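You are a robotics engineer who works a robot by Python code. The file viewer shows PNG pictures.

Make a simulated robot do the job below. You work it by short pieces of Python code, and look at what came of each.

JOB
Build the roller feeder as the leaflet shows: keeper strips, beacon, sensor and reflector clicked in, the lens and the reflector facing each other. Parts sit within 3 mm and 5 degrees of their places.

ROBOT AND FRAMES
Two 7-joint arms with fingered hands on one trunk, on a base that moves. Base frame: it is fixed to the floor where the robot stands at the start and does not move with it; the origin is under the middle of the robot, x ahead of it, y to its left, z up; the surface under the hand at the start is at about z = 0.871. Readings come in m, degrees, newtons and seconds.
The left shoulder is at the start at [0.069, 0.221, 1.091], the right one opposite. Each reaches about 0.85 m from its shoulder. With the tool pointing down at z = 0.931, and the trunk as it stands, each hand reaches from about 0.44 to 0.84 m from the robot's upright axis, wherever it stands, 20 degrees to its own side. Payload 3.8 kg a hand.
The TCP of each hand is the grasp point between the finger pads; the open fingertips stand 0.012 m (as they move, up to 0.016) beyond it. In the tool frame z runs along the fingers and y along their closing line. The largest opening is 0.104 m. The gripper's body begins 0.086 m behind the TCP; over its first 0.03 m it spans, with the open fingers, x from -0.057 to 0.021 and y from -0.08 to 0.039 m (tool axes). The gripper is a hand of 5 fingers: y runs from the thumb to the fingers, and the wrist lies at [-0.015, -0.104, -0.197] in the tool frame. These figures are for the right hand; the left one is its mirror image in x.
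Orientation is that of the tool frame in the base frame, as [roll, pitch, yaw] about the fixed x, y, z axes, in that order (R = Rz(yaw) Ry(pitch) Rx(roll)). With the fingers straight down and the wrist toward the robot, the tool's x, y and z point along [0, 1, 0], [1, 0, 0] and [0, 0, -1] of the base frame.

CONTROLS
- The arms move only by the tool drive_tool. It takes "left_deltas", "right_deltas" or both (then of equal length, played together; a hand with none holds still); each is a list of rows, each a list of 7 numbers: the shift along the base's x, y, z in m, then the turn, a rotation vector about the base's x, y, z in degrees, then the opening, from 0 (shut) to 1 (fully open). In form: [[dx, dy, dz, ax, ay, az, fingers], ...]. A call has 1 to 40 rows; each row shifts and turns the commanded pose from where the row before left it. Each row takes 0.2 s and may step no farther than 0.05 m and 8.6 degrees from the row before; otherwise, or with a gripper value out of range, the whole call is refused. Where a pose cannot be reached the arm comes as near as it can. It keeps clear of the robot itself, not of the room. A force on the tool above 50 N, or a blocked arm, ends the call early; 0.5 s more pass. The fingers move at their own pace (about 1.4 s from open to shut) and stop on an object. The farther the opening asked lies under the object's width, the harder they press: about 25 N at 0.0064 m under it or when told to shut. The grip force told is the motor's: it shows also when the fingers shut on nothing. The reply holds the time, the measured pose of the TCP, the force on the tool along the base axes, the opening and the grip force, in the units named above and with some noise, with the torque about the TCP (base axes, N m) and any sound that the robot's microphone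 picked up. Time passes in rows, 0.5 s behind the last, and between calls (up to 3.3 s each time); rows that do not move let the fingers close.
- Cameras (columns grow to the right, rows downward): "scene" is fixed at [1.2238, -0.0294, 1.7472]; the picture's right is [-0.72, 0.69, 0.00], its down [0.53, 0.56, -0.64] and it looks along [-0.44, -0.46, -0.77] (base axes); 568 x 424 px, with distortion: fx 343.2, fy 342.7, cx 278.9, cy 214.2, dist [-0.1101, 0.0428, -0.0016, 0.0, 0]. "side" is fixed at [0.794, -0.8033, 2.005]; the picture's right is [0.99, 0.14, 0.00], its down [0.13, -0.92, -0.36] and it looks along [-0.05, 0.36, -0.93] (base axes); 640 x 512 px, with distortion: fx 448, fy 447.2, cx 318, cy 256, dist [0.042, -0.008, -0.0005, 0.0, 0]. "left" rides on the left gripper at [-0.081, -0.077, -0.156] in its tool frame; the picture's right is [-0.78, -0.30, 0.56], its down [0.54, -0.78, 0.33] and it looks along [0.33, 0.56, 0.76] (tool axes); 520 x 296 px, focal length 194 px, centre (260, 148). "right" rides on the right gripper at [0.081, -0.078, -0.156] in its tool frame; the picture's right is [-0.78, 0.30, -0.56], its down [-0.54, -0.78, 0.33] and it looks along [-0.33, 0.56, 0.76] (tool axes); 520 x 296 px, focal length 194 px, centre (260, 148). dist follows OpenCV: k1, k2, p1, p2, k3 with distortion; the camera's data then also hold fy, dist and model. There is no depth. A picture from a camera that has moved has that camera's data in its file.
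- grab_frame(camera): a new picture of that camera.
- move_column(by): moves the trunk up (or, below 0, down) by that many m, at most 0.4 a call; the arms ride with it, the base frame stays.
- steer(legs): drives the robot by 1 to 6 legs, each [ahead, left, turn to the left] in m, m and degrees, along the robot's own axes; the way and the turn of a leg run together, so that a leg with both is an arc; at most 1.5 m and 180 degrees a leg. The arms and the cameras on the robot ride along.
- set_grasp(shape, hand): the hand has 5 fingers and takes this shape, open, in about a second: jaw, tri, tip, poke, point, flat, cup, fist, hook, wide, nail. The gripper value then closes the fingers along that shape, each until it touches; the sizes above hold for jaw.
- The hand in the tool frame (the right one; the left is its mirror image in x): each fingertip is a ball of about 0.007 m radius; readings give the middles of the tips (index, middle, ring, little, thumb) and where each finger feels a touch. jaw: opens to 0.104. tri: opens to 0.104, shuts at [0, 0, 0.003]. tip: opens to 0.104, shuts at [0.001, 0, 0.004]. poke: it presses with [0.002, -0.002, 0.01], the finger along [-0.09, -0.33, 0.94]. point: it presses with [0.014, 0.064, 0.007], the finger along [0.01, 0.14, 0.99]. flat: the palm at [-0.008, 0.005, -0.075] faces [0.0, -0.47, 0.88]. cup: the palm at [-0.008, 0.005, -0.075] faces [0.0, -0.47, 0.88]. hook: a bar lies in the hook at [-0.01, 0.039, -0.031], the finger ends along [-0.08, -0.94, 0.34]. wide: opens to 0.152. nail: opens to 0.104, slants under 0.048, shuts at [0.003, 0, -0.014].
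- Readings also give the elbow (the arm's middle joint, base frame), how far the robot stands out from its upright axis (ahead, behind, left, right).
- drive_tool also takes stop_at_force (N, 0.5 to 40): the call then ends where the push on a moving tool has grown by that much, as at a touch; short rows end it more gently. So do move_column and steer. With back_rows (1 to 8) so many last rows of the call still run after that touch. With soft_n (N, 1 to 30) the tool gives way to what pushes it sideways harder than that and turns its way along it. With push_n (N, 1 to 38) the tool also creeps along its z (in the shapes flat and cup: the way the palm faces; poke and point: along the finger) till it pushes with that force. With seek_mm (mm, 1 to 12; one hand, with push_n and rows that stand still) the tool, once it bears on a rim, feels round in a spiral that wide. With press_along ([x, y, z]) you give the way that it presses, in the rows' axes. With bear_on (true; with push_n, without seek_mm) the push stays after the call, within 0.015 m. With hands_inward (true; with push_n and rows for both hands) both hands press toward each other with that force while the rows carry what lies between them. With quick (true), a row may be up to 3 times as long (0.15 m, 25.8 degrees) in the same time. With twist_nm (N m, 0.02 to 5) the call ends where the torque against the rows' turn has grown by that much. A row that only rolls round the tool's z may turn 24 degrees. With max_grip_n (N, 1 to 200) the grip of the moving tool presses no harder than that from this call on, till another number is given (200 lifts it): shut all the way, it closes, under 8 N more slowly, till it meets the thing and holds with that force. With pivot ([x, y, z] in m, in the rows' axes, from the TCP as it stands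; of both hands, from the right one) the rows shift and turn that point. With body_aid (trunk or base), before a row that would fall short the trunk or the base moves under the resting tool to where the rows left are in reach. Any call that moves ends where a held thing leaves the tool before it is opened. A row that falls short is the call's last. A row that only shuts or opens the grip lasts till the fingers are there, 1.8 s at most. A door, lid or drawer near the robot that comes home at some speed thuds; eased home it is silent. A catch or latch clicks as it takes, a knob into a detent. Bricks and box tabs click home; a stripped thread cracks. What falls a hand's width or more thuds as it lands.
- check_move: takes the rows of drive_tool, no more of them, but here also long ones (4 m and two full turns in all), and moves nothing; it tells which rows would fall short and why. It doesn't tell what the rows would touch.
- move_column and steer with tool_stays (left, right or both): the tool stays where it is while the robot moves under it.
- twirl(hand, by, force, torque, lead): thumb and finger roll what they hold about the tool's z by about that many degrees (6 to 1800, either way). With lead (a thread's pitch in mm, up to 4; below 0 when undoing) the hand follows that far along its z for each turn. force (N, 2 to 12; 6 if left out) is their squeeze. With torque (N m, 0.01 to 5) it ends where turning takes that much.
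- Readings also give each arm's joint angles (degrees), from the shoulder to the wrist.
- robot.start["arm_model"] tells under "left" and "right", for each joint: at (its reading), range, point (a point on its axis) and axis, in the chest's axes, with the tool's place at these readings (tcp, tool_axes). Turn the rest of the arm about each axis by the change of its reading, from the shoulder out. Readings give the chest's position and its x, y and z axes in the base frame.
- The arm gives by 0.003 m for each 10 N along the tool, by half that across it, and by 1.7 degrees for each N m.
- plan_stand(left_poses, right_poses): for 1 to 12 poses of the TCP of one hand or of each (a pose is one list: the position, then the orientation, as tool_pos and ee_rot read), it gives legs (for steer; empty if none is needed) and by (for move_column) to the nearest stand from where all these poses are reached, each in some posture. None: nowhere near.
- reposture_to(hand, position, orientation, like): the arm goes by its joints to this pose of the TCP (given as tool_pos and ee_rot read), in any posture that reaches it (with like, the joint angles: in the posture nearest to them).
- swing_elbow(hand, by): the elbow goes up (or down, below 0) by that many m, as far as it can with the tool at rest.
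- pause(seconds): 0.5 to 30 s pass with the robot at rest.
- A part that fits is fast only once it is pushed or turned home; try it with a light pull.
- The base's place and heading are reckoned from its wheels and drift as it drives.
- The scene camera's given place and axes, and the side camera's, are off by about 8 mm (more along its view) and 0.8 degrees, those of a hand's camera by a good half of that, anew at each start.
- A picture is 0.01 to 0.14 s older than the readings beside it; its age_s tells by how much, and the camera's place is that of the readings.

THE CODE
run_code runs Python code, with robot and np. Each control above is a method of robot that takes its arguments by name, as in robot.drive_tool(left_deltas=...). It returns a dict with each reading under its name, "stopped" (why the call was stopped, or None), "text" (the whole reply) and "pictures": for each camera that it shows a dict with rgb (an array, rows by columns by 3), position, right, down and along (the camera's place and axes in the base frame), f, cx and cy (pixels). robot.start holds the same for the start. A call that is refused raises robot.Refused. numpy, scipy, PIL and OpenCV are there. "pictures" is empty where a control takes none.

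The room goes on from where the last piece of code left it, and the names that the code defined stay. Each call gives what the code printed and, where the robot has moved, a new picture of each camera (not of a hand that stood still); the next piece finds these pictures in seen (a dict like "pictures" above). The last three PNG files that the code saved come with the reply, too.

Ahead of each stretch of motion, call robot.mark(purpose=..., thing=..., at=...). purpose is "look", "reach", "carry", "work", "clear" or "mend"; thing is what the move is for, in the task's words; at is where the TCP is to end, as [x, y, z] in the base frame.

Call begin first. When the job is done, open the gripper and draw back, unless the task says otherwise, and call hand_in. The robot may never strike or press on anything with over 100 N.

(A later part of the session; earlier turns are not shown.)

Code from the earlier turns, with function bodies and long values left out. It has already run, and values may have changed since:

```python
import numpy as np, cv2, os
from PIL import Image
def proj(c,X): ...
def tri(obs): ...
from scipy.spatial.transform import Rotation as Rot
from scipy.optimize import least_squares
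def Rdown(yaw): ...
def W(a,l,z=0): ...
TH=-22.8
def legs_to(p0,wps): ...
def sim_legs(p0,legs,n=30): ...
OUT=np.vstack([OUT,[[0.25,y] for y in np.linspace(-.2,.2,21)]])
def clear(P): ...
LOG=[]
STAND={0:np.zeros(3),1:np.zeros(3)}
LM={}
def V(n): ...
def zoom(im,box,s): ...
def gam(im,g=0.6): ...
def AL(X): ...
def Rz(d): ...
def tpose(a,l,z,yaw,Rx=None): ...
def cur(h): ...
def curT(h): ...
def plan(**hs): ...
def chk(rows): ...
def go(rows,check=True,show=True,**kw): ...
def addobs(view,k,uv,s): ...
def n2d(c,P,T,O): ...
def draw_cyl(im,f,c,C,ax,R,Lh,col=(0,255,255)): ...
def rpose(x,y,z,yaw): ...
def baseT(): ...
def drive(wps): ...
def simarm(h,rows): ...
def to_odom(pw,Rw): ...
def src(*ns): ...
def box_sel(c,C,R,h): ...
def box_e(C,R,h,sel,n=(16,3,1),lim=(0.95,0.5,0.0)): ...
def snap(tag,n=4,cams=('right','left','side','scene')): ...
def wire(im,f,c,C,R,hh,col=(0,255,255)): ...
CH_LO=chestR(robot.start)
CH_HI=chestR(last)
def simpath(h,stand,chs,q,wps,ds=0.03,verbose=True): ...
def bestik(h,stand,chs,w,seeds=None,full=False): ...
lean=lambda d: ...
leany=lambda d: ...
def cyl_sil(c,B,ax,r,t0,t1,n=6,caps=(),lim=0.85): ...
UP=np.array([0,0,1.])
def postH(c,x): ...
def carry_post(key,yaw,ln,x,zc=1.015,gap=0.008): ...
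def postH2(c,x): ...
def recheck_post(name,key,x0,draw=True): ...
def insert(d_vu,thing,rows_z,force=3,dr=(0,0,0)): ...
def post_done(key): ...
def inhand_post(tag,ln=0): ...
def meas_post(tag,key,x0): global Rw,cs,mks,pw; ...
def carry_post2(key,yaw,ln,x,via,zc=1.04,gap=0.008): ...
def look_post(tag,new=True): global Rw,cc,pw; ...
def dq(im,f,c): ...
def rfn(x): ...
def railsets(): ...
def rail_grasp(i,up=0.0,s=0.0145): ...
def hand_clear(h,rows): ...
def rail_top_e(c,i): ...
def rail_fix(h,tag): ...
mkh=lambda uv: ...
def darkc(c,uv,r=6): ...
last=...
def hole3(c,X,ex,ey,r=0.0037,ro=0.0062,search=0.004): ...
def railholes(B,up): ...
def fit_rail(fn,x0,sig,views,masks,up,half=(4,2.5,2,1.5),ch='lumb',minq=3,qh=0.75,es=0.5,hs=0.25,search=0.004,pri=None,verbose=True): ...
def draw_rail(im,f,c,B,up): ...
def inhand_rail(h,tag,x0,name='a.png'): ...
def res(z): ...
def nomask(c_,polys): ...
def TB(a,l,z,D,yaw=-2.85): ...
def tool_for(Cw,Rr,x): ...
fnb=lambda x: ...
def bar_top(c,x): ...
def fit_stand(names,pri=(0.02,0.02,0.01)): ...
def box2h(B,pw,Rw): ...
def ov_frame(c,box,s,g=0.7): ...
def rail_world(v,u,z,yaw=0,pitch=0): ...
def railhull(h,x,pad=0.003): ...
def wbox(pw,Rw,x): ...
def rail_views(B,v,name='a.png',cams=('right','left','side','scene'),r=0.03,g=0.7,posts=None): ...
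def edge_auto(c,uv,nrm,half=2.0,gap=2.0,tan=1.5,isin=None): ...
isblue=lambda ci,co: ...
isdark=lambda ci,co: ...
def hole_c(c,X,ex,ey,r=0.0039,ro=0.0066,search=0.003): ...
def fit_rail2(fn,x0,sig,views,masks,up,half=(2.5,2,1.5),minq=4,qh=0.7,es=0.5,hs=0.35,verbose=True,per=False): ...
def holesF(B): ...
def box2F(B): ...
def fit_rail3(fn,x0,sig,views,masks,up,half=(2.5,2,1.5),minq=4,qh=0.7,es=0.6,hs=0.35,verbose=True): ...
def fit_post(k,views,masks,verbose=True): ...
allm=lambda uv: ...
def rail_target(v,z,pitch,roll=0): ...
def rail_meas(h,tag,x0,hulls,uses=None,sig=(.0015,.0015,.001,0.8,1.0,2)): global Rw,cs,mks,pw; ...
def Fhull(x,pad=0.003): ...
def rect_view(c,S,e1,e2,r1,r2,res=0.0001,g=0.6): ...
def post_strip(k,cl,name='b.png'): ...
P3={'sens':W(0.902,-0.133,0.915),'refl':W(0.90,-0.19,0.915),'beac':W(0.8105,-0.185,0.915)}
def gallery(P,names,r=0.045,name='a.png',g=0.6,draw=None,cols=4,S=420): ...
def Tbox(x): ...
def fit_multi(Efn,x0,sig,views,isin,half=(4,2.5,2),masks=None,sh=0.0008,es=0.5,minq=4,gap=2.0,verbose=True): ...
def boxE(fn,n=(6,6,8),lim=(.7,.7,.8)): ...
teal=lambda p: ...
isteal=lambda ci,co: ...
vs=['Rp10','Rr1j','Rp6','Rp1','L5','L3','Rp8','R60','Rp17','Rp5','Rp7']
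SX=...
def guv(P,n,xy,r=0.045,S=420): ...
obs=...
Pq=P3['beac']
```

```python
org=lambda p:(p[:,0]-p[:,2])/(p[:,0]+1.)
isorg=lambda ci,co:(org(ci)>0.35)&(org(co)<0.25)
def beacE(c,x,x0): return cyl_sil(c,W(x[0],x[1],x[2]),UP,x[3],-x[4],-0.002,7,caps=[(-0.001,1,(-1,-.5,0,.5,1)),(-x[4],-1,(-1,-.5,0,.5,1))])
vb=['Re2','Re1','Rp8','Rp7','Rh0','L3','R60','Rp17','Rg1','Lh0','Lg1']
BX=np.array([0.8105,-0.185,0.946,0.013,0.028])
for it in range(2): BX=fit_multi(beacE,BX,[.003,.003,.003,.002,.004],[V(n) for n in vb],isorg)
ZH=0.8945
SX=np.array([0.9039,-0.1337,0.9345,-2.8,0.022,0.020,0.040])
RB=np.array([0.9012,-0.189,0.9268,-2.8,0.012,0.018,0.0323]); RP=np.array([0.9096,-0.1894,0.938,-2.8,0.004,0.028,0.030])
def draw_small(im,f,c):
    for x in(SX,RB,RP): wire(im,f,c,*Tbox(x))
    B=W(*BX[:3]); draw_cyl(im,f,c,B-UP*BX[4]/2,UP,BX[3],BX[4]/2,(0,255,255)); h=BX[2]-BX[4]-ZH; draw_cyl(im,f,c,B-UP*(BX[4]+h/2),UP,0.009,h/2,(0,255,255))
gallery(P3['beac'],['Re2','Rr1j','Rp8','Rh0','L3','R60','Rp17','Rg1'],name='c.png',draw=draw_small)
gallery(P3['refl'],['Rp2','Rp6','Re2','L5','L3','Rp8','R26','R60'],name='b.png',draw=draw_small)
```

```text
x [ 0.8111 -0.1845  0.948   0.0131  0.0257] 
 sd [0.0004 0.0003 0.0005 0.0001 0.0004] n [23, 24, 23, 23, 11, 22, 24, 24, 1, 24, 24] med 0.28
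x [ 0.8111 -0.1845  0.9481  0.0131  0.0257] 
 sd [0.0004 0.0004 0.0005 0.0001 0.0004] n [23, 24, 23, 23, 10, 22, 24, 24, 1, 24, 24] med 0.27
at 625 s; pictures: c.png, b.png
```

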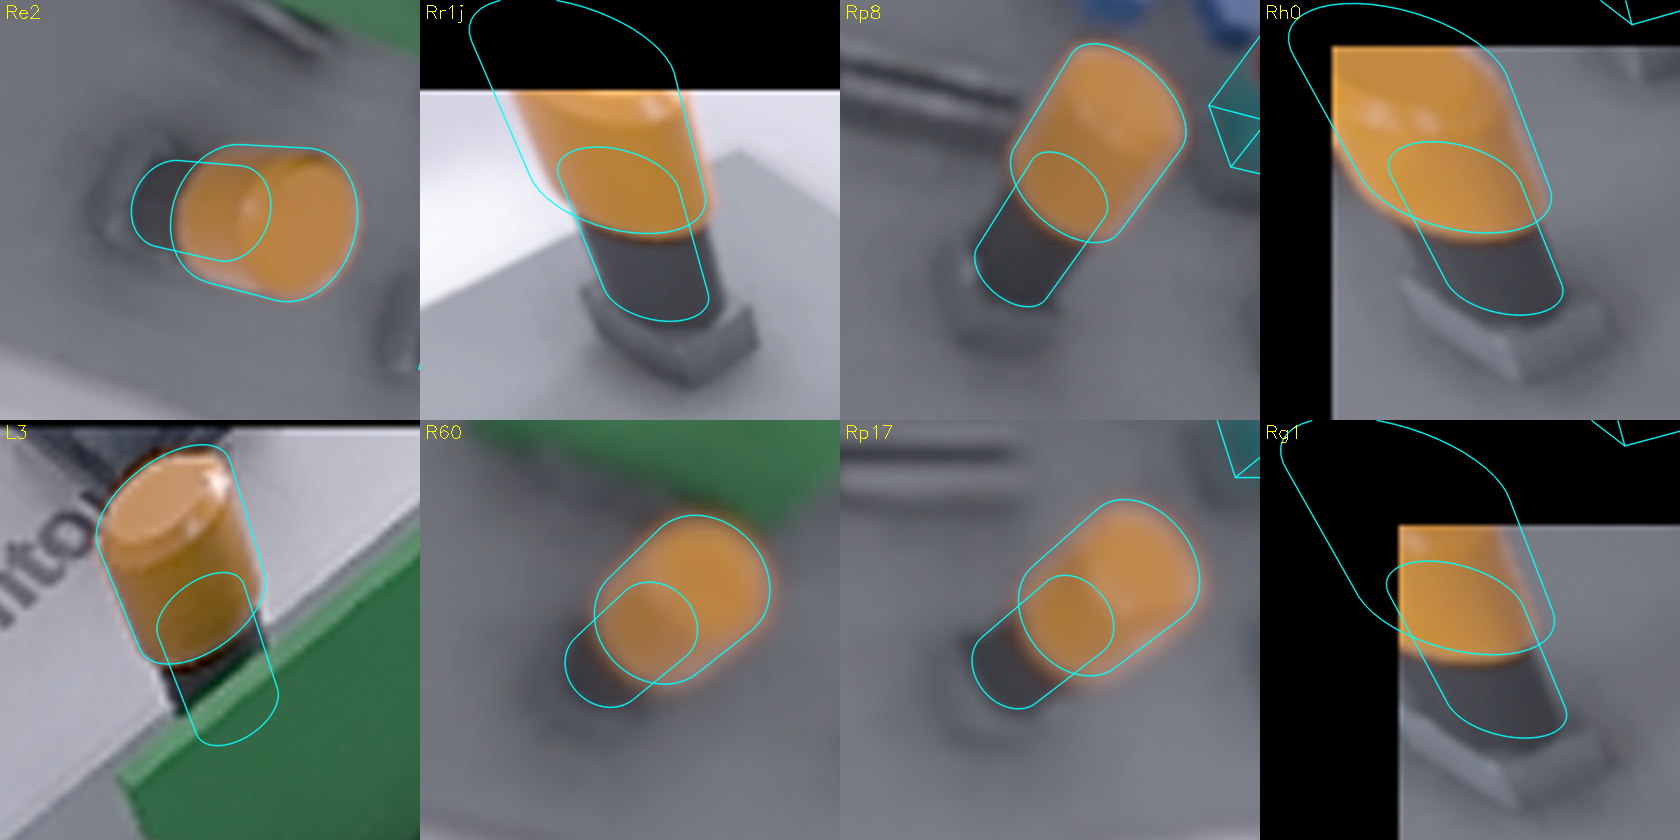

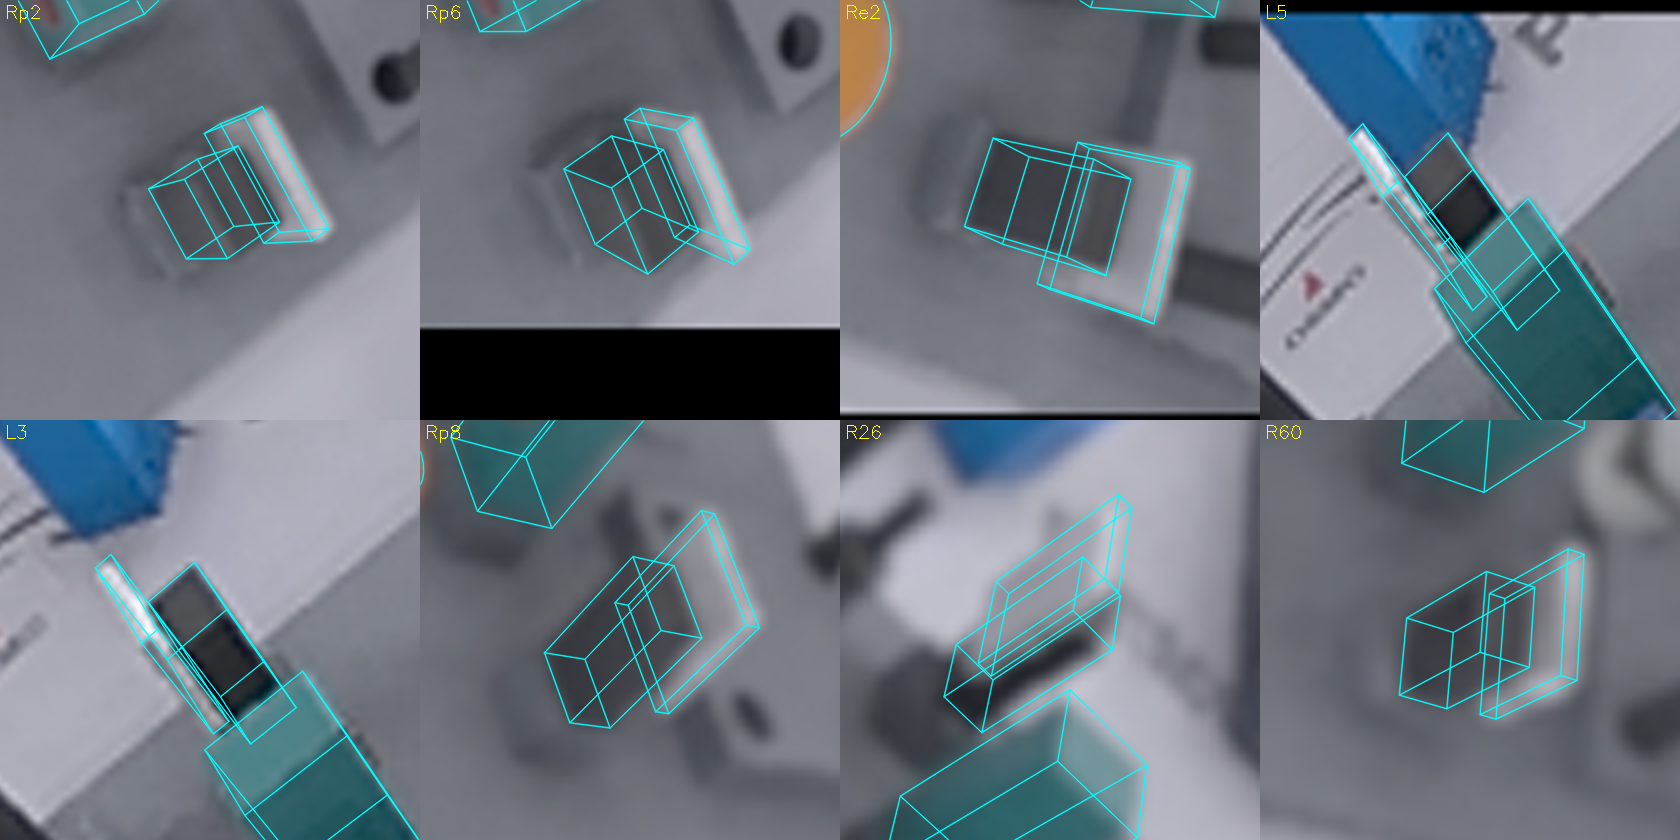

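```python
print(CH_LO,CH_HI); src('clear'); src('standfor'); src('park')
def CHm(t):
    R=Rot.from_rotvec(Rot.from_matrix(CH_HI[1]@CH_LO[1].T).as_rotvec()*t).as_matrix()@CH_LO[1]; return (CH_LO[0]*(1-t)+CH_HI[0]*t,R)
import time; t0=time.time()
TG=dict(pr=(0.903,-0.189,0.925,-2.8),qr=(0.607,-0.625,0.957,-1.8),ps=(0.904,-0.134,0.928,-2.8),qs=(0.753,-0.629,0.96,-1.8))
print(bestik('right',(0.124,-0.19,36),CH_LO,TG['pr']),time.time()-t0)
def amax(l,h):
    a=0.25
    while clear(np.array([[a,l,h]])).min()<0.045: a-=0.005
    return a
print([(h,round(amax(-0.3,h),3)) for h in(-45,-30,-15,0,15,30,45,60)])
```

```text
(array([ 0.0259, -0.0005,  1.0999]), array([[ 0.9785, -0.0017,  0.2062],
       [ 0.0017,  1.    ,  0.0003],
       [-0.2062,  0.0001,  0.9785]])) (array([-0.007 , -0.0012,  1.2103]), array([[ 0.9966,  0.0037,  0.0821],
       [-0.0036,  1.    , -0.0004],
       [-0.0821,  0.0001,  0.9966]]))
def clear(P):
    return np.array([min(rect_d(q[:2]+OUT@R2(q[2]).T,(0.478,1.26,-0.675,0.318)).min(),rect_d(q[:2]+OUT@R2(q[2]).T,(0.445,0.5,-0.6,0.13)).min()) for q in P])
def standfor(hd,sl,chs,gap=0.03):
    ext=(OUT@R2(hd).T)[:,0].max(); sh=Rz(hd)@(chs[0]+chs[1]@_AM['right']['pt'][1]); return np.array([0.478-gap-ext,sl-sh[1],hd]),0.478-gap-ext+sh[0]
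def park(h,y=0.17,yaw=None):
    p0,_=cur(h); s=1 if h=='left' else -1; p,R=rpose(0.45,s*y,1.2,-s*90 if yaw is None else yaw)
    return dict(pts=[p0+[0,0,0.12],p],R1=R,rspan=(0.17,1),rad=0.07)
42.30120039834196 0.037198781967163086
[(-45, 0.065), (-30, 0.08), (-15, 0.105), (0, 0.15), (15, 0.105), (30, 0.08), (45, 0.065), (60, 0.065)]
at 625 s; pictures: none, as the robot has not moved
```

```python
print(clear(np.array([[0.124,-0.19,36],[0.135,-0.47,-2],[0.1223,-0.476,-2.2]])),OUT.round(3).tolist()[::4], [ (s,np.round(v,3)) for s,v in list(STAND.items())[-6:]])
print([(l.get('clock'),l.get('robot x, y, heading'),l.get('cut short'),l.get('stopped')) for l in LOG if 'cut short' in l][-6:])
def amax(l,h,gap=0.02):
    a=0.25
    while clear(np.array([[a,l,h]])).min()<gap: a-=0.002
    return a
out=[]
for hand,hs in(('right',(0,15,25,36,45)),('left',(0,-15,-25,-36,-45))):
    for hd in hs:
        a=amax(-0.3,hd)
        for l in(np.arange(-0.35,-0.04,0.05) if hand=='right' else np.arange(-0.7,-0.34,0.05)):
            for t in(0,0.5,1):
                m=[bestik(hand,(a,l,hd),CHm(t),w) for w in TG.values()]; out.append((round(min(m),1),hand,hd,round(a,3),round(l,2),t,np.round(m).tolist()))
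out.sort(reverse=True)
for o in out[:25]: print(o)
```

```text
[0.     0.0532 0.0652] [[0.25, 0.0], [0.15, 0.295], [0.25, -0.0], [0.15, -0.295], [0.25, -0.2], [0.25, -0.12], [0.25, -0.04], [0.25, 0.04], [0.25, 0.12], [0.25, 0.2]] [(11, array([-0.04 , -0.038, -0.11 ])), (12, array([-0.081,  0.035, -0.118])), (13, array([-0.013,  0.018, -0.12 ])), (14, array([-0.055, -0.069, -0.125])), (15, array([-0.046, -0.046, -0.13 ])), (16, array([-0.11 ,  0.033, -0.138]))]
[(220.1, [1.3187, 0.1932, -108.5], 'leg 2', None), (249.7, [0.0068, -0.5501, -17.8], 'leg 1', None), (283.2, [1.291, 0.24, -106.2], 'leg 2', None), (369.2, [-0.0014, -0.5613, -17.8], 'leg 1', None), (518.1, [1.2843, 0.26, -103.8], 'leg 1, 2', None), (601.3, [0.0139, -0.5831, -17.1], 'leg 1', None)]
(np.float64(40.1), 'right', 0, 0.174, np.float64(-0.05), 0, [48.0, 41.0, 40.0, 53.0])
(np.float64(35.8), 'right', 0, 0.174, np.float64(-0.05), 0.5, [44.0, 43.0, 36.0, 59.0])
(np.float64(34.2), 'left', -25, 0.112, np.float64(-0.4), 1, [55.0, 34.0, 52.0, 34.0])
(np.float64(34.1), 'left', -25, 0.112, np.float64(-0.45), 1, [53.0, 34.0, 46.0, 43.0])
(np.float64(32.7), 'left', -25, 0.112, np.float64(-0.5), 1, [47.0, 33.0, 36.0, 42.0])
(np.float64(32.4), 'left', -36, 0.102, np.float64(-0.35), 1, [60.0, 32.0, 64.0, 42.0])
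(np.float64(31.8), 'right', 0, 0.174, np.float64(-0.1), 0, [41.0, 37.0, 32.0, 53.0])
(np.float64(31.7), 'left', -36, 0.102, np.float64(-0.4), 1, [64.0, 32.0, 60.0, 40.0])
(np.float64(31.6), 'left', -15, 0.13, np.float64(-0.5), 0.5, [52.0, 32.0, 43.0, 41.0])
(np.float64(31.4), 'left', -15, 0.13, np.float64(-0.45), 0.5, [56.0, 31.0, 50.0, 33.0])
(np.float64(31.4), 'left', -36, 0.102, np.float64(-0.45), 1, [60.0, 31.0, 54.0, 40.0])
(np.float64(30.5), 'right', 15, 0.13, np.float64(-0.05), 1, [47.0, 30.0, 42.0, 53.0])
(np.float64(30.5), 'left', -45, 0.092, np.float64(-0.35), 1, [64.0, 31.0, 55.0, 40.0])
(np.float64(30.0), 'left', 0, 0.174, np.float64(-0.55), 0, [50.0, 30.0, 38.0, 33.0])
(np.float64(29.9), 'left', -15, 0.13, np.float64(-0.45), 1, [46.0, 35.0, 39.0, 30.0])
(np.float64(29.8), 'left', -45, 0.092, np.float64(-0.4), 1, [55.0, 30.0, 52.0, 39.0])
(np.float64(29.6), 'left', -25, 0.112, np.float64(-0.4), 0.5, [55.0, 30.0, 56.0, 37.0])
(np.float64(29.3), 'left', -25, 0.112, np.float64(-0.45), 0.5, [55.0, 29.0, 55.0, 40.0])
(np.float64(28.7), 'right', 15, 0.13, np.float64(-0.1), 1, [43.0, 29.0, 34.0, 63.0])
(np.float64(28.5), 'left', -25, 0.112, np.float64(-0.5), 0.5, [56.0, 28.0, 47.0, 39.0])
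(np.float64(27.8), 'left', -15, 0.13, np.float64(-0.5), 1, [40.0, 36.0, 28.0, 41.0])
(np.float64(27.7), 'right', 0, 0.174, np.float64(-0.05), 1, [37.0, 47.0, 28.0, 53.0])
(np.float64(27.3), 'left', -15, 0.13, np.float64(-0.5), 0, [57.0, 27.0, 50.0, 39.0])
(np.float64(27.2), 'left', -15, 0.13, np.float64(-0.45), 0, [56.0, 27.0, 57.0, 33.0])
(np.float64(27.2), 'left', -36, 0.102, np.float64(-0.35), 0.5, [54.0, 27.0, 57.0, 40.0])
at 625 s; pictures: none, as the robot has not moved
```

```python
print(last['chest position'],last['chest axes'],last['trunk travel left (down, up)'],last['right_joint angles'])
bx,by,bh=last['robot x, y, heading']; CH_NOW=(Rz(-bh)@(np.array(last['chest position'])-[bx,by,0]),Rz(-bh)@np.array(last['chest axes']).T); print(CH_NOW)
def seq(yb=30):
    up_=lambda w,z=1.06:(w[0],w[1],z,w[3])
    pb=(0.811,-0.1845,0.937,yb); qb=(0.764,-0.312,0.969,yb); o=[]
    for p,q in((TG['pr'],TG['qr']),(TG['ps'],TG['qs']),(pb,qb)): o+=[up_(p,1.02),p,up_(p,1.04),up_(q),q,up_(q)]
    return o
res_=[]
for hd in(5,15,25,35):
    a=amax(-0.1,hd,0.015)
    for l in(-0.0,-0.05,-0.1,-0.15):
        for t,chs in((0.5,CHm(0.5)),(1,CH_NOW)):
            o,q=simpath('right',(a,l,hd),chs,[94,72,-56,117,80,-94,42],[(a+0.45*np.cos(np.radians(hd))+0.3*np.sin(np.radians(hd)),l+0.45*np.sin(np.radians(hd))-0.36*np.cos(np.radians(hd)),1.2,hd)]+seq(),verbose=False,ds=0.05)
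            res_.append((hd,round(a,3),l,t,o[1:,0].max().round(3),o[1:,1].min().round(0),o[1:,2].min().round(3)))
for o in res_: print(o)
```

```text
[-0.0007, -0.5787, 1.2341] [[0.9531, -0.2964, -0.0616], [0.2969, 0.9549, 0.0001], [0.0588, -0.0184, 0.9981]] [-0.305, 0.152] [86.7, 47.7, -62.8, 76.5, 80.7, -73.5, -1.3]
(array([-0.0152, -0.0003,  1.2341]), array([[ 0.9981,  0.003 ,  0.0616],
       [-0.003 ,  1.    , -0.0003],
       [-0.0616,  0.0001,  0.9981]]))
(5, 0.162, -0.0, 0.5, np.float64(0.0), np.float64(19.0), np.float64(0.061))
(5, 0.162, -0.0, 1, np.float64(0.0), np.float64(25.0), np.float64(0.039))
(5, 0.162, -0.05, 0.5, np.float64(0.0), np.float64(18.0), np.float64(0.068))
(5, 0.162, -0.05, 1, np.float64(0.0), np.float64(26.0), np.float64(0.042))
(5, 0.162, -0.1, 0.5, np.float64(0.0), np.float64(18.0), np.float64(0.072))
(5, 0.162, -0.1, 1, np.float64(0.005), np.float64(9.0), np.float64(0.035))
(5, 0.162, -0.15, 0.5, np.float64(0.0), np.float64(17.0), np.float64(0.07))
(5, 0.162, -0.15, 1, np.float64(0.118), np.float64(0.0), np.float64(0.039))
(15, 0.136, -0.0, 0.5, np.float64(0.0), np.float64(19.0), np.float64(0.063))
(15, 0.136, -0.0, 1, np.float64(0.0), np.float64(26.0), np.float64(0.047))
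(15, 0.136, -0.05, 0.5, np.float64(0.0), np.float64(19.0), np.float64(0.071))
(15, 0.136, -0.05, 1, np.float64(0.0), np.float64(29.0), np.float64(0.052))
(15, 0.136, -0.1, 0.5, np.float64(0.0), np.float64(18.0), np.float64(0.077))
(15, 0.136, -0.1, 1, np.float64(0.0), np.float64(27.0), np.float64(0.053))
(15, 0.136, -0.15, 0.5, np.float64(0.0), np.float64(18.0), np.float64(0.079))
(15, 0.136, -0.15, 1, np.float64(0.006), np.float64(9.0), np.float64(0.044))
(25, 0.118, -0.0, 0.5, np.float64(0.0), np.float64(19.0), np.float64(0.067))
(25, 0.118, -0.0, 1, np.float64(0.0), np.float64(22.0), np.float64(0.054))
(25, 0.118, -0.05, 0.5, np.float64(0.0), np.float64(14.0), np.float64(0.076))
(25, 0.118, -0.05, 1, np.float64(0.0), np.float64(17.0), np.float64(0.062))
(25, 0.118, -0.1, 0.5, np.float64(0.0), np.float64(11.0), np.float64(0.083))
(25, 0.118, -0.1, 1, np.float64(0.0), np.float64(15.0), np.float64(0.067))
(25, 0.118, -0.15, 0.5, np.float64(0.0), np.float64(10.0), np.float64(0.087))
(25, 0.118, -0.15, 1, np.float64(0.0), np.float64(13.0), np.float64(0.067))
(35, 0.108, -0.0, 0.5, np.float64(0.006), np.float64(0.0), np.float64(0.071))
(35, 0.108, -0.0, 1, np.float64(0.0), np.float64(7.0), np.float64(0.062))
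(35, 0.108, -0.05, 0.5, np.float64(0.0), np.float64(3.0), np.float64(0.081))
(35, 0.108, -0.05, 1, np.float64(0.0), np.float64(5.0), np.float64(0.071))
(35, 0.108, -0.1, 0.5, np.float64(0.0), np.float64(0.0), np.float64(0.092))
(35, 0.108, -0.1, 1, np.float64(0.0), np.float64(2.0), np.float64(0.078))
(35, 0.108, -0.15, 0.5, np.float64(0.008), np.float64(0.0), np.float64(0.093))
(35, 0.108, -0.15, 1, np.float64(0.0), np.float64(0.0), np.float64(0.082))
at 625 s; pictures: none, as the robot has not moved
```

```python
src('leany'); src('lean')
for s in(15,-15): print(s,(Rdown(0)@leany(s)@np.array([-0.015,-0.104,-0.197])).round(3))
def seq(yb=45,ly=15,lr=10):
    o=[]; pb=(0.811,-0.1845,0.937,yb); qb=(0.764,-0.312,0.969,yb)
    for p,q,Rx in((TG['pr'],TG['qr'],leany(lr)),(TG['ps'],TG['qs'],leany(ly)),(pb,qb,np.eye(3))):
        up_=lambda w,z=1.05:(w[0],w[1],z,w[3],Rx); o+=[up_(p,1.0),p+(Rx,),up_(p,1.03),up_(q),q+(Rx,),up_(q)]
    return o
sgn=1 if (Rdown(0)@leany(15)@np.array([0,0,-1.]))[1]<0 else -1; print(sgn)
for st in((0.136,-0.1,15),(0.125,-0.1,20)):
    a,l,hd=st; print(st)
    o,q=simpath('right',st,CH_NOW,[94,72,-56,117,80,-94,42],[(a+0.45*np.cos(np.radians(hd))+0.36*np.sin(np.radians(hd)),l+0.45*np.sin(np.radians(hd))-0.36*np.cos(np.radians(hd)),1.2,hd)]+seq(ly=15*sgn,lr=10*sgn),ds=0.04)
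```

```text
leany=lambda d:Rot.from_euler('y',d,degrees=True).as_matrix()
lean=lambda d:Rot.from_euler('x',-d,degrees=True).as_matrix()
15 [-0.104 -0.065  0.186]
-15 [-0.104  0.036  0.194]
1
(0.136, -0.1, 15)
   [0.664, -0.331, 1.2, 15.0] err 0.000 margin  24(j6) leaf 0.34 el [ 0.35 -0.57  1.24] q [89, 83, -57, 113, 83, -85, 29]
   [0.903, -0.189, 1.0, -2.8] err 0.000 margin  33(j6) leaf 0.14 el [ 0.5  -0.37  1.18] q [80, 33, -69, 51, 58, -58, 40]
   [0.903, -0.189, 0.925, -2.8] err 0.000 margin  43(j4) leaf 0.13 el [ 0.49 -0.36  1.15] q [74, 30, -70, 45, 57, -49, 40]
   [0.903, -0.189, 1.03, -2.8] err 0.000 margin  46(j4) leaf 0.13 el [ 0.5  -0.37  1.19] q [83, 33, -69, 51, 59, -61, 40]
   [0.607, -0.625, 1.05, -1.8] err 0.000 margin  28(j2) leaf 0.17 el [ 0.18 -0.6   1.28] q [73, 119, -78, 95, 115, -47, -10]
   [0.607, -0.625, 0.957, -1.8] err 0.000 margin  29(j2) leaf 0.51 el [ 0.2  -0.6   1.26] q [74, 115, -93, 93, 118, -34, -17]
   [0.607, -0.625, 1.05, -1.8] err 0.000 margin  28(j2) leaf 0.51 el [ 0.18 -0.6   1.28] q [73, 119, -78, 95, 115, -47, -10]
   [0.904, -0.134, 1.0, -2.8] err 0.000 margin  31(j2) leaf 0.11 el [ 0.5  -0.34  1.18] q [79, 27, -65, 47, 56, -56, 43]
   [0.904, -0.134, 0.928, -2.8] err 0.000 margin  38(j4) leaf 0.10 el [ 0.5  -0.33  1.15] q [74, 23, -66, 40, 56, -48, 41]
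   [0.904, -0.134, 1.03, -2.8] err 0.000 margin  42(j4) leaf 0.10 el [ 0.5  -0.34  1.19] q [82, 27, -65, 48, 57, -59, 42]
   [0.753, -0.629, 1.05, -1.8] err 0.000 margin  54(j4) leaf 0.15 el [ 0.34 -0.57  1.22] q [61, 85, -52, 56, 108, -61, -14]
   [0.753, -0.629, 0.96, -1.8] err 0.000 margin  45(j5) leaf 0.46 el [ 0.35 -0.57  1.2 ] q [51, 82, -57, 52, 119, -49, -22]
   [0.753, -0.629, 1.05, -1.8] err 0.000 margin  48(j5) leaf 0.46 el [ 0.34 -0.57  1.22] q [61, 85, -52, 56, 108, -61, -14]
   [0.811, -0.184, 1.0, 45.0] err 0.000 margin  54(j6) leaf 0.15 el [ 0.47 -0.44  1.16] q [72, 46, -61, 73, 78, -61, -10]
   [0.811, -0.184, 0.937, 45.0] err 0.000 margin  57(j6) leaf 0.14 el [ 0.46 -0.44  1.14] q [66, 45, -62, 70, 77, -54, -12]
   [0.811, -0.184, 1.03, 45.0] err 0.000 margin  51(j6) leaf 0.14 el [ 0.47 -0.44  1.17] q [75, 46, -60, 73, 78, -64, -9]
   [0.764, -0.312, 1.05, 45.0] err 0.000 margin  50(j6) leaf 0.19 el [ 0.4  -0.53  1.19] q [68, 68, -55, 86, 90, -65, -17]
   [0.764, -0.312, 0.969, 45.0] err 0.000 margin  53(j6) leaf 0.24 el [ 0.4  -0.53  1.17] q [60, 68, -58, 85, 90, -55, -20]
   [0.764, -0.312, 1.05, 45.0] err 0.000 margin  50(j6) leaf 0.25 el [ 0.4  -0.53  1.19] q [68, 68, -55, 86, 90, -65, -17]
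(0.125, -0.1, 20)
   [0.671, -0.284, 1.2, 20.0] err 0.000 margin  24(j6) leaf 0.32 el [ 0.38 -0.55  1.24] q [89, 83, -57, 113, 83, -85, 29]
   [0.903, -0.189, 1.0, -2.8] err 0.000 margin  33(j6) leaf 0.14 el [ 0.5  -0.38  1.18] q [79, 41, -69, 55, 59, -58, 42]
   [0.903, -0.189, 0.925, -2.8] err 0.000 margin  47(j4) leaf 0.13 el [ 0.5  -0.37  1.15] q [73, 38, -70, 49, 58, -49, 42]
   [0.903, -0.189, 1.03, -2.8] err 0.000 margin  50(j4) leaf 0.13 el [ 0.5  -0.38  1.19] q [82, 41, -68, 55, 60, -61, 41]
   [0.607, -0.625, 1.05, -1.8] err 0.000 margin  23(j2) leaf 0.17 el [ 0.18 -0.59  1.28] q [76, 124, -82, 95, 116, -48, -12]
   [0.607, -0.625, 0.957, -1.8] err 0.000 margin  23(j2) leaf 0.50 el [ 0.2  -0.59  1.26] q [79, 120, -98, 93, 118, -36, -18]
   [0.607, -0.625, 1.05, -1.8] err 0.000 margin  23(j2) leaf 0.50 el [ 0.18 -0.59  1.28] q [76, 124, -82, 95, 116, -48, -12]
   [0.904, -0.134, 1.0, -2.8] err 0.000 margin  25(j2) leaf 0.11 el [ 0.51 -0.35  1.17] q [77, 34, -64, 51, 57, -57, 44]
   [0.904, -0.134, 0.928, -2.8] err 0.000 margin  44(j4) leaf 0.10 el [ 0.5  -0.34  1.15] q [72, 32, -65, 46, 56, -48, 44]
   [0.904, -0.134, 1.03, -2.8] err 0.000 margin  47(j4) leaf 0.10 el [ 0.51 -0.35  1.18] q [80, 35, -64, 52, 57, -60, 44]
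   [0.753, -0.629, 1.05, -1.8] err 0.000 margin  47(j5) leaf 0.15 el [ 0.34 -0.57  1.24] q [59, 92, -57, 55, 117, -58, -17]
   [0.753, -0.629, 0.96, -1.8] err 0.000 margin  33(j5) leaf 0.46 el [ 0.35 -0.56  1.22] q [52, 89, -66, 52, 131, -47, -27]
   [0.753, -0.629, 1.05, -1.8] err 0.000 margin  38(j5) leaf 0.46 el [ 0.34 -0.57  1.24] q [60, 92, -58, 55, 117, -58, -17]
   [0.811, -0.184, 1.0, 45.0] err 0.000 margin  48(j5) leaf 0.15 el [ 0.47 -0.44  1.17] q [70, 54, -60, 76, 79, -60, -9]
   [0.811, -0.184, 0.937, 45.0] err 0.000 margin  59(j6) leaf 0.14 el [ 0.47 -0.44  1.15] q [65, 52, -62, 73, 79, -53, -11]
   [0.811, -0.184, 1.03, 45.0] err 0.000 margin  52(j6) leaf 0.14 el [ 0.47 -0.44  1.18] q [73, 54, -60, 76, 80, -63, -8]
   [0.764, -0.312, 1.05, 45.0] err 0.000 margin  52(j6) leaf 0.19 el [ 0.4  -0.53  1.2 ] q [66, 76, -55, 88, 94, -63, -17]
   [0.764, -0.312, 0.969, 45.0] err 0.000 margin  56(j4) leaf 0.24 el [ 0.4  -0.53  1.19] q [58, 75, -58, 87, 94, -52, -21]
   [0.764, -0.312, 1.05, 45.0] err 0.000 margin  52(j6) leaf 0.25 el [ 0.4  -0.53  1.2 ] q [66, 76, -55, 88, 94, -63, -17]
at 625 s; pictures: none, as the robot has not moved
```

```python
p0,_=cur('left'); pl,Rl=rpose(0.45,0.2,1.22,-20)
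rows=plan(left=dict(pts=[p0+[0,0,0.12],pl],R1=Rl,rspan=(0.2,1),rad=0.08)); simarm('left',rows['left']); hand_clear('left',rows['left'])
robot.mark(purpose="clear",thing="front guide rail",at=pl.tolist())
r=go(rows)
b=baseT(); wps=[(0.13,-0.1,15)]; lg=legs_to(b,wps); P_=sim_legs(b,lg); print(clear(P_).round(3))
```

```text
sim left elbow end [ 0.337 -0.026  1.217] min z 1.138 leaflet dist elbow 0.223 forearm 0.218 q [ 81.  58. -42. 116.  79. -96.  31.]
 hand-leaflet [0.24, 0.24, 0.24, 0.23, 0.22, 0.2, 0.18, 0.17, 0.17, 0.17]
10 rows: every row is in reach
t=627.8 stopped=None
 left: p=[0.5044, -0.5243, 1.2195] rot=[179.6, 0.1, 53.0] F=[-0.2, -0.1, -0.4] T=[-0.03, -0.01, 0.02] w=0.0286 g=0.0 q=[80.6, 58.3, -41.3, 116.1, 79.1, -95.4, 30.5] el=[0.3378, -0.1997, 1.2172]
 left joints allow a turn about the tool's z of: [130.0, -150.0]
  table left [  0.5811  -0.2931   1.2195 -22.0959]
[0.065 0.065 0.065 0.065 0.065 0.061 0.057 0.054 0.051 0.048 0.045 0.042 0.04  0.037 0.035 0.033 0.031 0.029 0.028 0.027 0.025 0.024 0.023 0.023 0.022 0.022
 0.021 0.021 0.021 0.022]
at 628 s; pictures: scene, left, side
```

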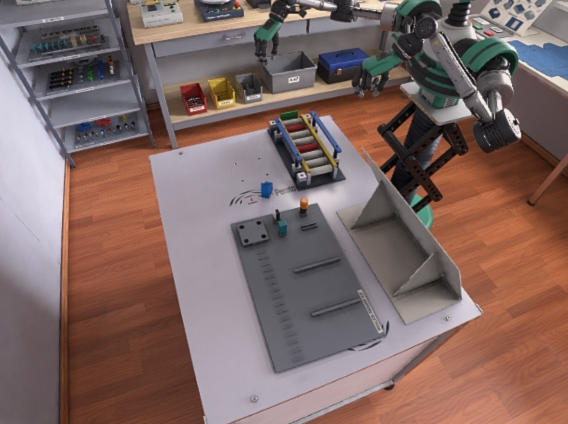

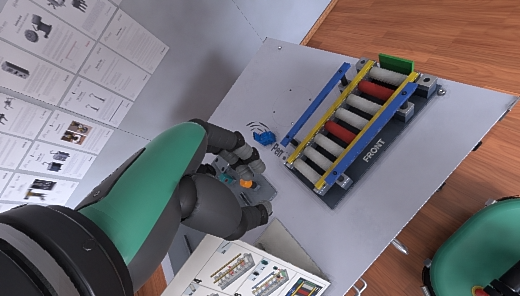

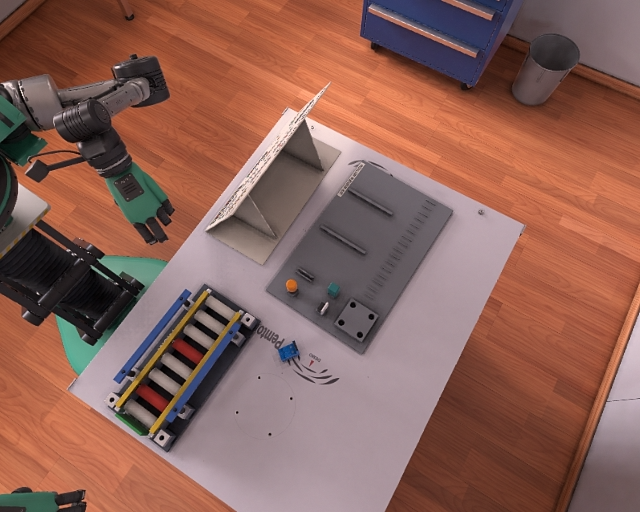

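```python
robot.mark(purpose="reach",thing="reflector",at=tpose(0.903,-0.189,0.921,0)[0].tolist())
r=drive([(0.128,-0.1,15)])
C4=snap('64',6); print(curT('right'),curT('left'))
def ov_tray(c,box,s):
    im,f=ov_frame(c,box,s); draw_small(im,f,c); return im
Image.fromarray(np.vstack([ov_tray(V('R64'),(0,0,520,296),3),ov_tray(V('L64'),(0,0,520,296),3)])).save('a.png')
```

```text
legs [[0.048, 0.374, 17.197]] clear 0.023
t=630.9 stopped=None
base [ 0.1234 -0.0938 15.4034]
[ 0.789  -0.1693  1.1313 42.7034] [ 0.5072  0.2204  1.2195 -4.6971]
at 631 s; pictures: scene, right, left, side, a.png
```

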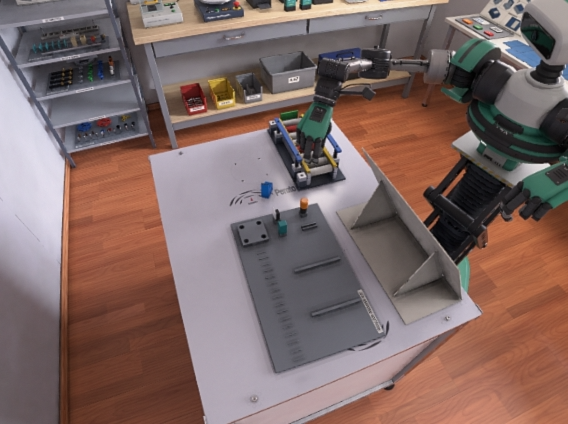

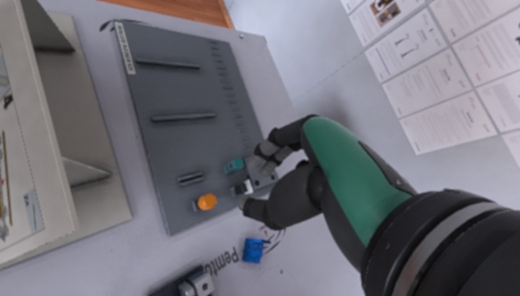

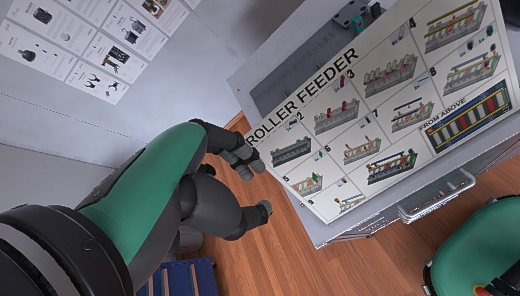

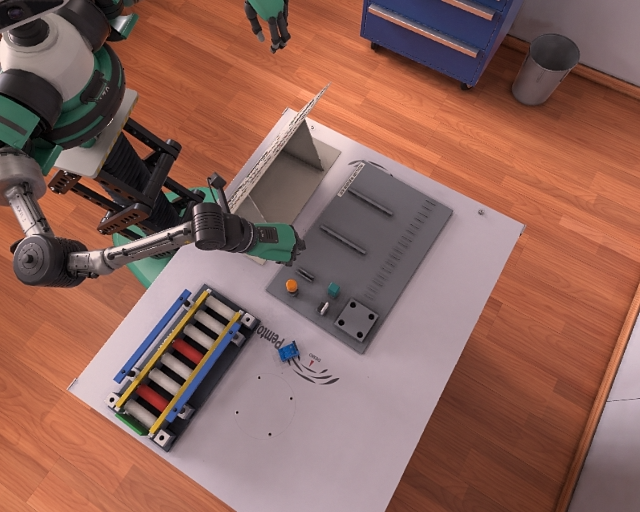

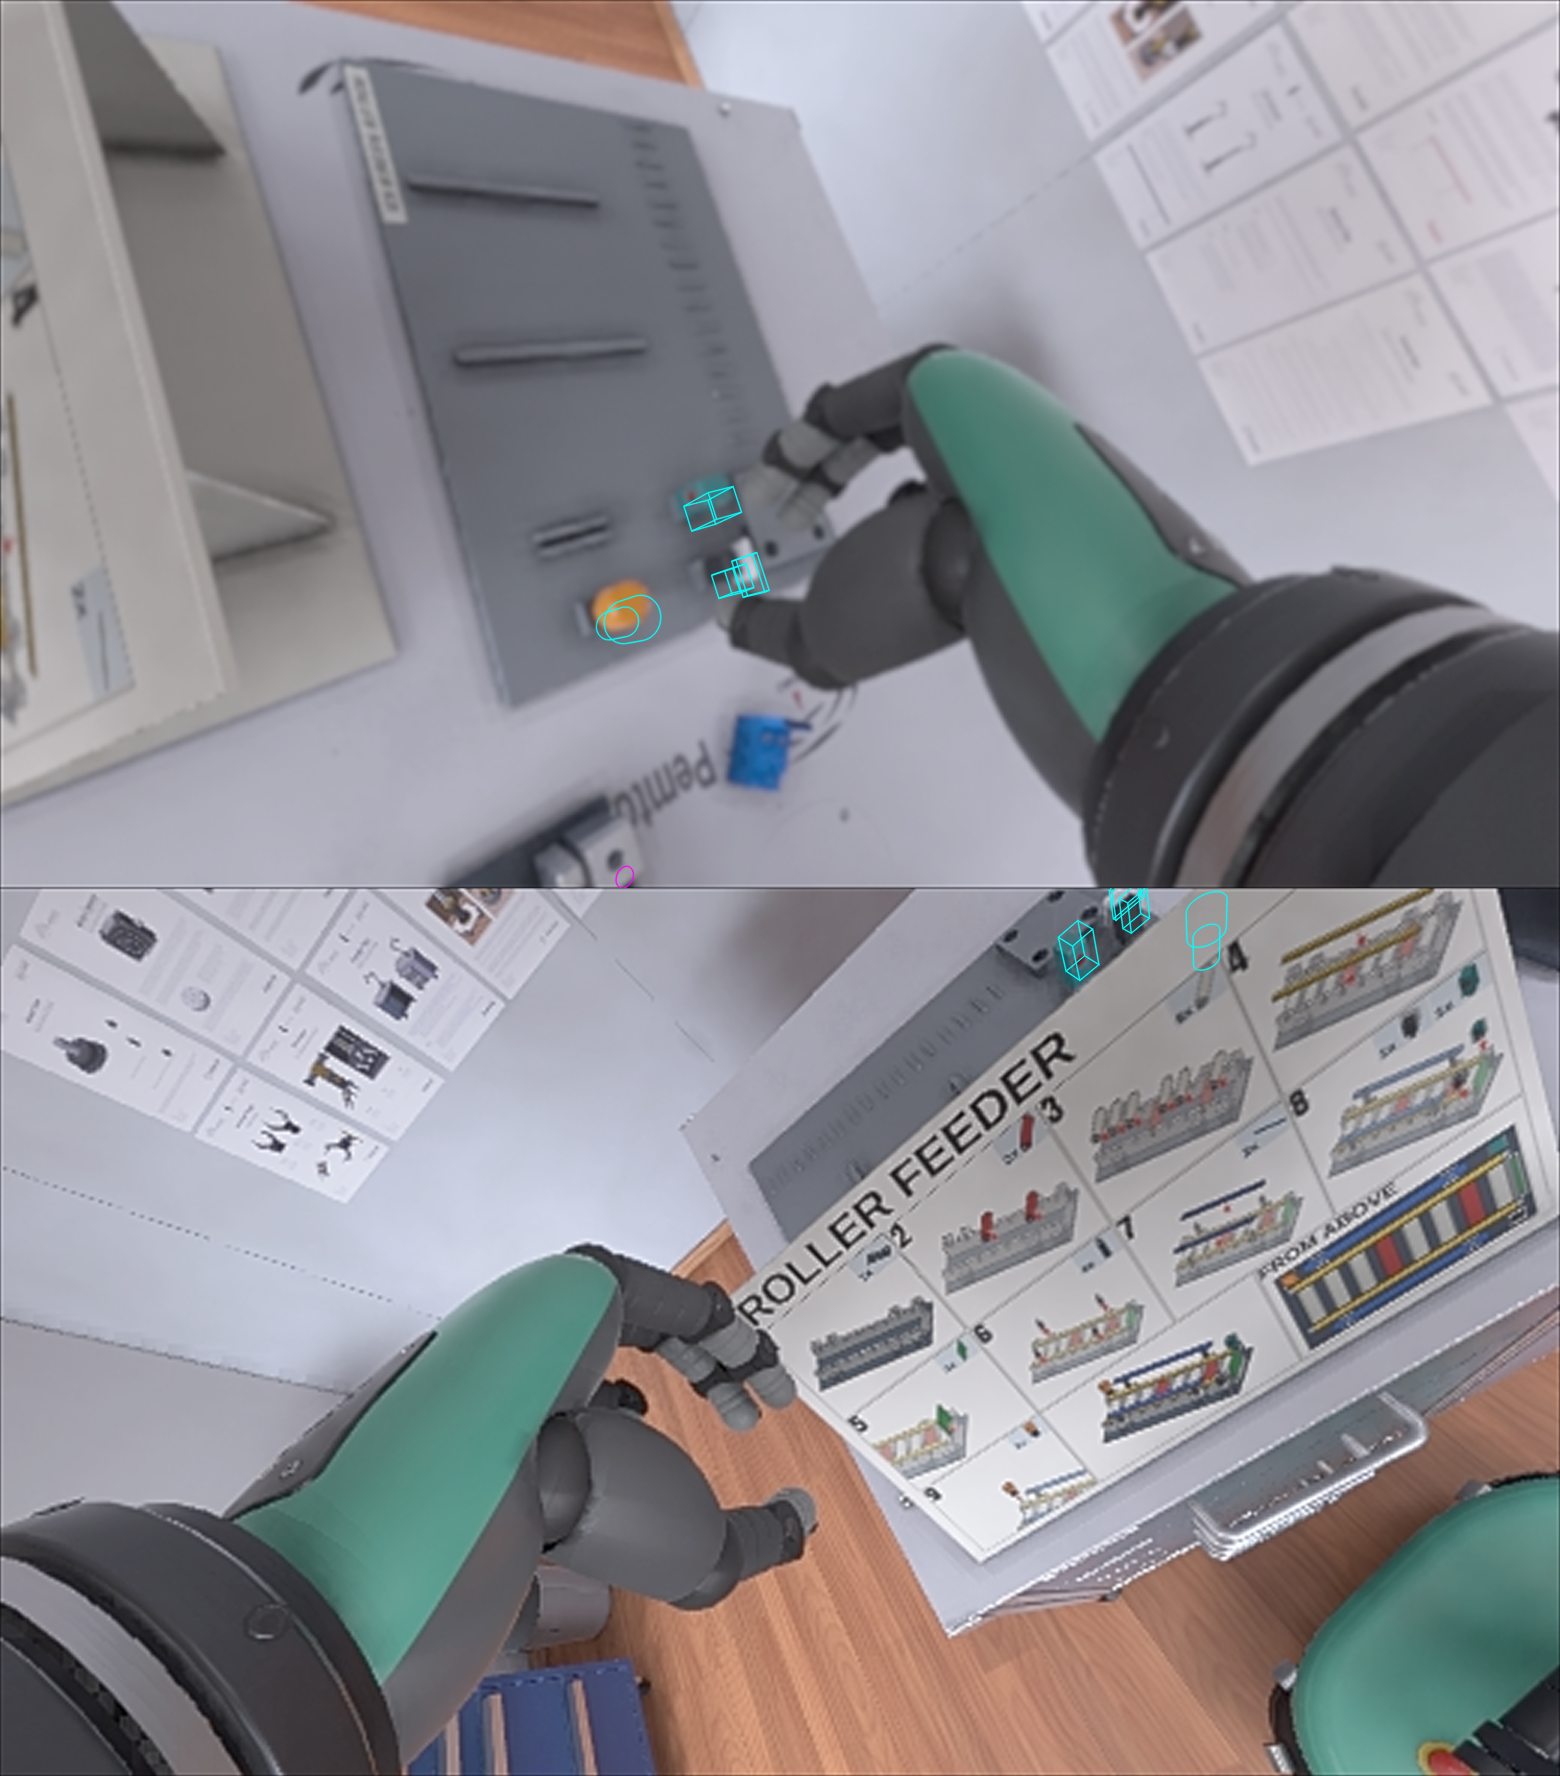

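```python
print({k:AL(v).round(3).tolist() for k,v in LM.items() if not k.startswith(('post','k','r1','r2'))})
for n in('R64','L64'):
    c=V(n); print(n,{k:proj(c,v)[0].round(1).tolist() for k,v in LM.items() if (v-c['position'])@c['along']>0.05 and 0<proj(c,v)[0][0]<520 and 0<proj(c,v)[0][1]<296})
```

```text
{'K1L': [0.801, 0.242, 0.899], 'K1R': [0.786, -0.078, 0.898], 'K2L': [0.839, 0.24, 0.898], 'K2R': [0.824, -0.08, 0.898], 'beac': [0.765, -0.311, 0.926], 'beacTop': [0.811, -0.185, 0.947], 'dot1': [0.857, -0.41, 0.871], 'dot2': [0.857, -0.503, 0.871], 'dot3': [0.95, -0.503, 0.871], 'dot4': [0.95, -0.41, 0.871], 'leafBL': [0.507, 0.256, 0.873], 'leafBR': [0.508, -0.16, 0.868], 'leafTL': [0.658, 0.257, 1.135], 'leafTR': [0.657, -0.162, 1.136], 'refl': [0.607, -0.624, 0.926], 'screwBL': [1.134, 0.287, 0.874], 'screwFL': [0.581, 0.287, 0.873], 'sens': [0.755, -0.629, 0.926], 'sensTop': [0.903, -0.134, 0.936], 'standL': [0.698, 0.258, 0.874], 'standR': [0.701, -0.16, 0.874], 'tBL': [1.254, 0.307, 0.873], 'tFL': [0.475, 0.312, 0.871], 'tFR': [0.474, -0.67, 0.869], 'trayC1': [0.746, -0.214, 0.876], 'trayC2': [1.044, -0.23, 0.874], 'trayC3': [1.066, 0.249, 0.873], 'rol1a': [0.952, -0.081, 0.89], 'rol1b': [1.022, -0.084, 0.89], 'rol2a': [0.954, -0.036, 0.89], 'rol2b': [1.024, -0.039, 0.89], 'rol3a': [0.955, 0.008, 0.891], 'rol3b': [1.025, 0.005, 0.891], 'rol4a': [0.958, 0.052, 0.89], 'rol4b': [1.028, 0.049, 0.89], 'rol5a': [0.96, 0.096, 0.89], 'rol5b': [1.03, 0.093, 0.89], 'rol6a': [0.961, 0.14, 0.89], 'rol6b': [1.031, 0.137, 0.89], 'rol7a': [0.963, 0.185, 0.891], 'rol7b': [1.033, 0.181, 0.891], 'rol8a': [0.965, 0.229, 0.89], 'rol8b': [1.035, 0.226, 0.89], 'pA': [1.016, -0.196, 0.946], 'pB': [0.961, -0.194, 0.945], 'pC': [0.963, -0.139, 0.944], 'pD': [1.019, -0.143, 0.944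], 'hA': [1.016, -0.194, 0.892], 'hB': [0.962, -0.191, 0.892], 'hC': [0.964, -0.136, 0.892]}
R64 {'K1L': [137.7, 25.1], 'K1R': [174.2, 161.1], 'K2L': [156.3, 29.3], 'K2R': [193.2, 157.6], 'beac': [207.8, 291.9], 'beacTop': [212.6, 205.9], 'dot4': [283.6, 276.3], 'leafTR': [80.1, 241.2], 'r1a': [186.4, 78.6], 'r1b': [212.9, 153.9], 'r2a': [201.1, 78.9], 'r2b': [228.5, 150.0], 'screwBL': [244.1, 39.2], 'sensTop': [241.2, 166.9], 'standL': [75.7, 18.1], 'standR': [135.1, 220.9], 'tBL': [267.0, 39.8], 'trayC1': [171.7, 238.3], 'trayC2': [282.8, 191.4], 'trayC3': [231.2, 46.4], 'rol1a': [240.6, 146.9], 'rol1b': [261.4, 142.9], 'rol2a': [235.2, 130.8], 'rol2b': [256.2, 128.2], 'rol3a': [230.2, 114.9], 'rol3b': [251.4, 113.7], 'rol4a': [225.0, 100.1], 'rol4b': [246.3, 100.0], 'rol5a': [220.2, 85.5], 'rol5b': [241.6, 86.4], 'rol6a': [215.4, 71.2], 'rol6b': [236.9, 73.2], 'rol7a': [210.8, 56.7], 'rol7b': [232.4, 60.0], 'rol8a': [206.1, 43.5], 'rol8b': [227.8, 47.6], 'pA': [288.9, 177.7], 'pB': [272.7, 184.2], 'pC': [264.6, 161.6], 'pD': [281.0, 157.3], 'hA': [275.1, 181.0], 'hB': [259.4, 186.8], 'hC': [252.4, 166.0]}
L64 {'K1L': [275.9, 129.5], 'K1R': [371.0, 57.5], 'K2L': [271.7, 121.6], 'K2R': [362.1, 50.7], 'beacTop': [401.9, 5.8], 'leafBL': [327.1, 219.5], 'leafTL': [238.3, 136.4], 'r1a': [298.2, 90.8], 'r1b': [353.5, 40.8], 'r2a': [292.7, 84.5], 'r2b': [344.5, 35.4], 'screwBL': [238.8, 86.7], 'screwFL': [301.9, 199.2], 'sensTop': [358.0, 14.2], 'standL': [290.1, 159.5], 'standR': [428.4, 55.6], 'tBL': [228.2, 75.9], 'tFL': [315.6, 243.6], 'trayC1': [434.2, 30.3], 'trayC3': [250.7, 89.4], 'rol1a': [335.6, 34.9], 'rol1b': [324.1, 26.1], 'rol2a': [323.5, 45.2], 'rol2b': [313.0, 35.9], 'rol3a': [311.8, 54.8], 'rol3b': [302.2, 45.1], 'rol4a': [301.0, 64.4], 'rol4b': [292.2, 54.4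], 'rol5a': [290.5, 73.3], 'rol5b': [282.4, 63.0], 'rol6a': [280.5, 81.9], 'rol6b': [273.0, 71.4], 'rol7a': [270.5, 90.1], 'rol7b': [263.8, 79.3], 'rol8a': [261.3, 98.3], 'rol8b': [255.2, 87.2], 'pC': [345.6, 3.6], 'hB': [364.7, 5.2], 'hC': [348.3, 19.2]}
at 631 s; pictures: none, as the robot has not moved
```

```python
for n,k,uv in(('R64','beac',(616/3-.5,858/3-.5)),('R64','screwBL',(725/3-.5,108/3-.5)),('L64','screwBL',(716/3-.5,269/3-.5)),('L64','screwFL',(906/3-.5,614/3-.5)),('R64','hA',(819/3-.5,533/3-.5)),('R64','hB',(771/3-.5,549/3-.5)),('R64','dot4',(844/3-.5,815/3-.5))): addobs(n,k,np.array(uv),0.5)
fit_stand(['R64','L64'],pri=(0.05,0.05,0.03))
Image.fromarray(ov_tray(V('R64'),(170,140,300,296),7)).save('a.png')
# held things in tool axes: base point (middle of the underside), own axes a,l,up
def part_grasp(base,yaw,off,h,ly,roll=0):
    "pinch centre off (along the part's a axis) at height h over the base"
    Rt=Rdown(TH+yaw)@leany(ly)@lean(roll); Pc=base+Rz(TH+yaw)@np.array([off,0,h])
    return Pc-Rt@np.array([0,-0.001,0.0036]),Rt
RBASE=W(RB[0],RB[1],ZH); pt,Rt=part_grasp(RBASE,-2.8,0.0022,0.0265,10); print(AL(pt))
ph=pt-Rt[:,2]*0.0+[0,0,0.036]; pe,Re=to_odom(ph,Rt)
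rows=plan(right=dict(pts=[pe+[0,0,0.06],pe],R1=Re,w=0.29,rspan=(0,0.8),rad=0.08)); simarm('right',rows['right']); hand_clear('right',rows['right']); print(chk(rows))
```

```text
stand change [  1.51 -10.21  -0.58] res 2.2 base [ 0.1274 -0.0977 14.823 ]
[ 0.9044 -0.1898  0.9245]
 sim right elbow end [ 0.493 -0.358  1.17 ] min z 1.17 leaflet dist elbow 0.257 forearm 0.126 q [ 78.  30. -70.  45.  59. -52.  38.]
 hand-leaflet [0.11, 0.12, 0.12, 0.13, 0.14, 0.14, 0.15, 0.16, 0.17, 0.16, 0.16, 0.16]
12 rows: every row is in reach
True
at 631 s; pictures: scene, side, a.png
```

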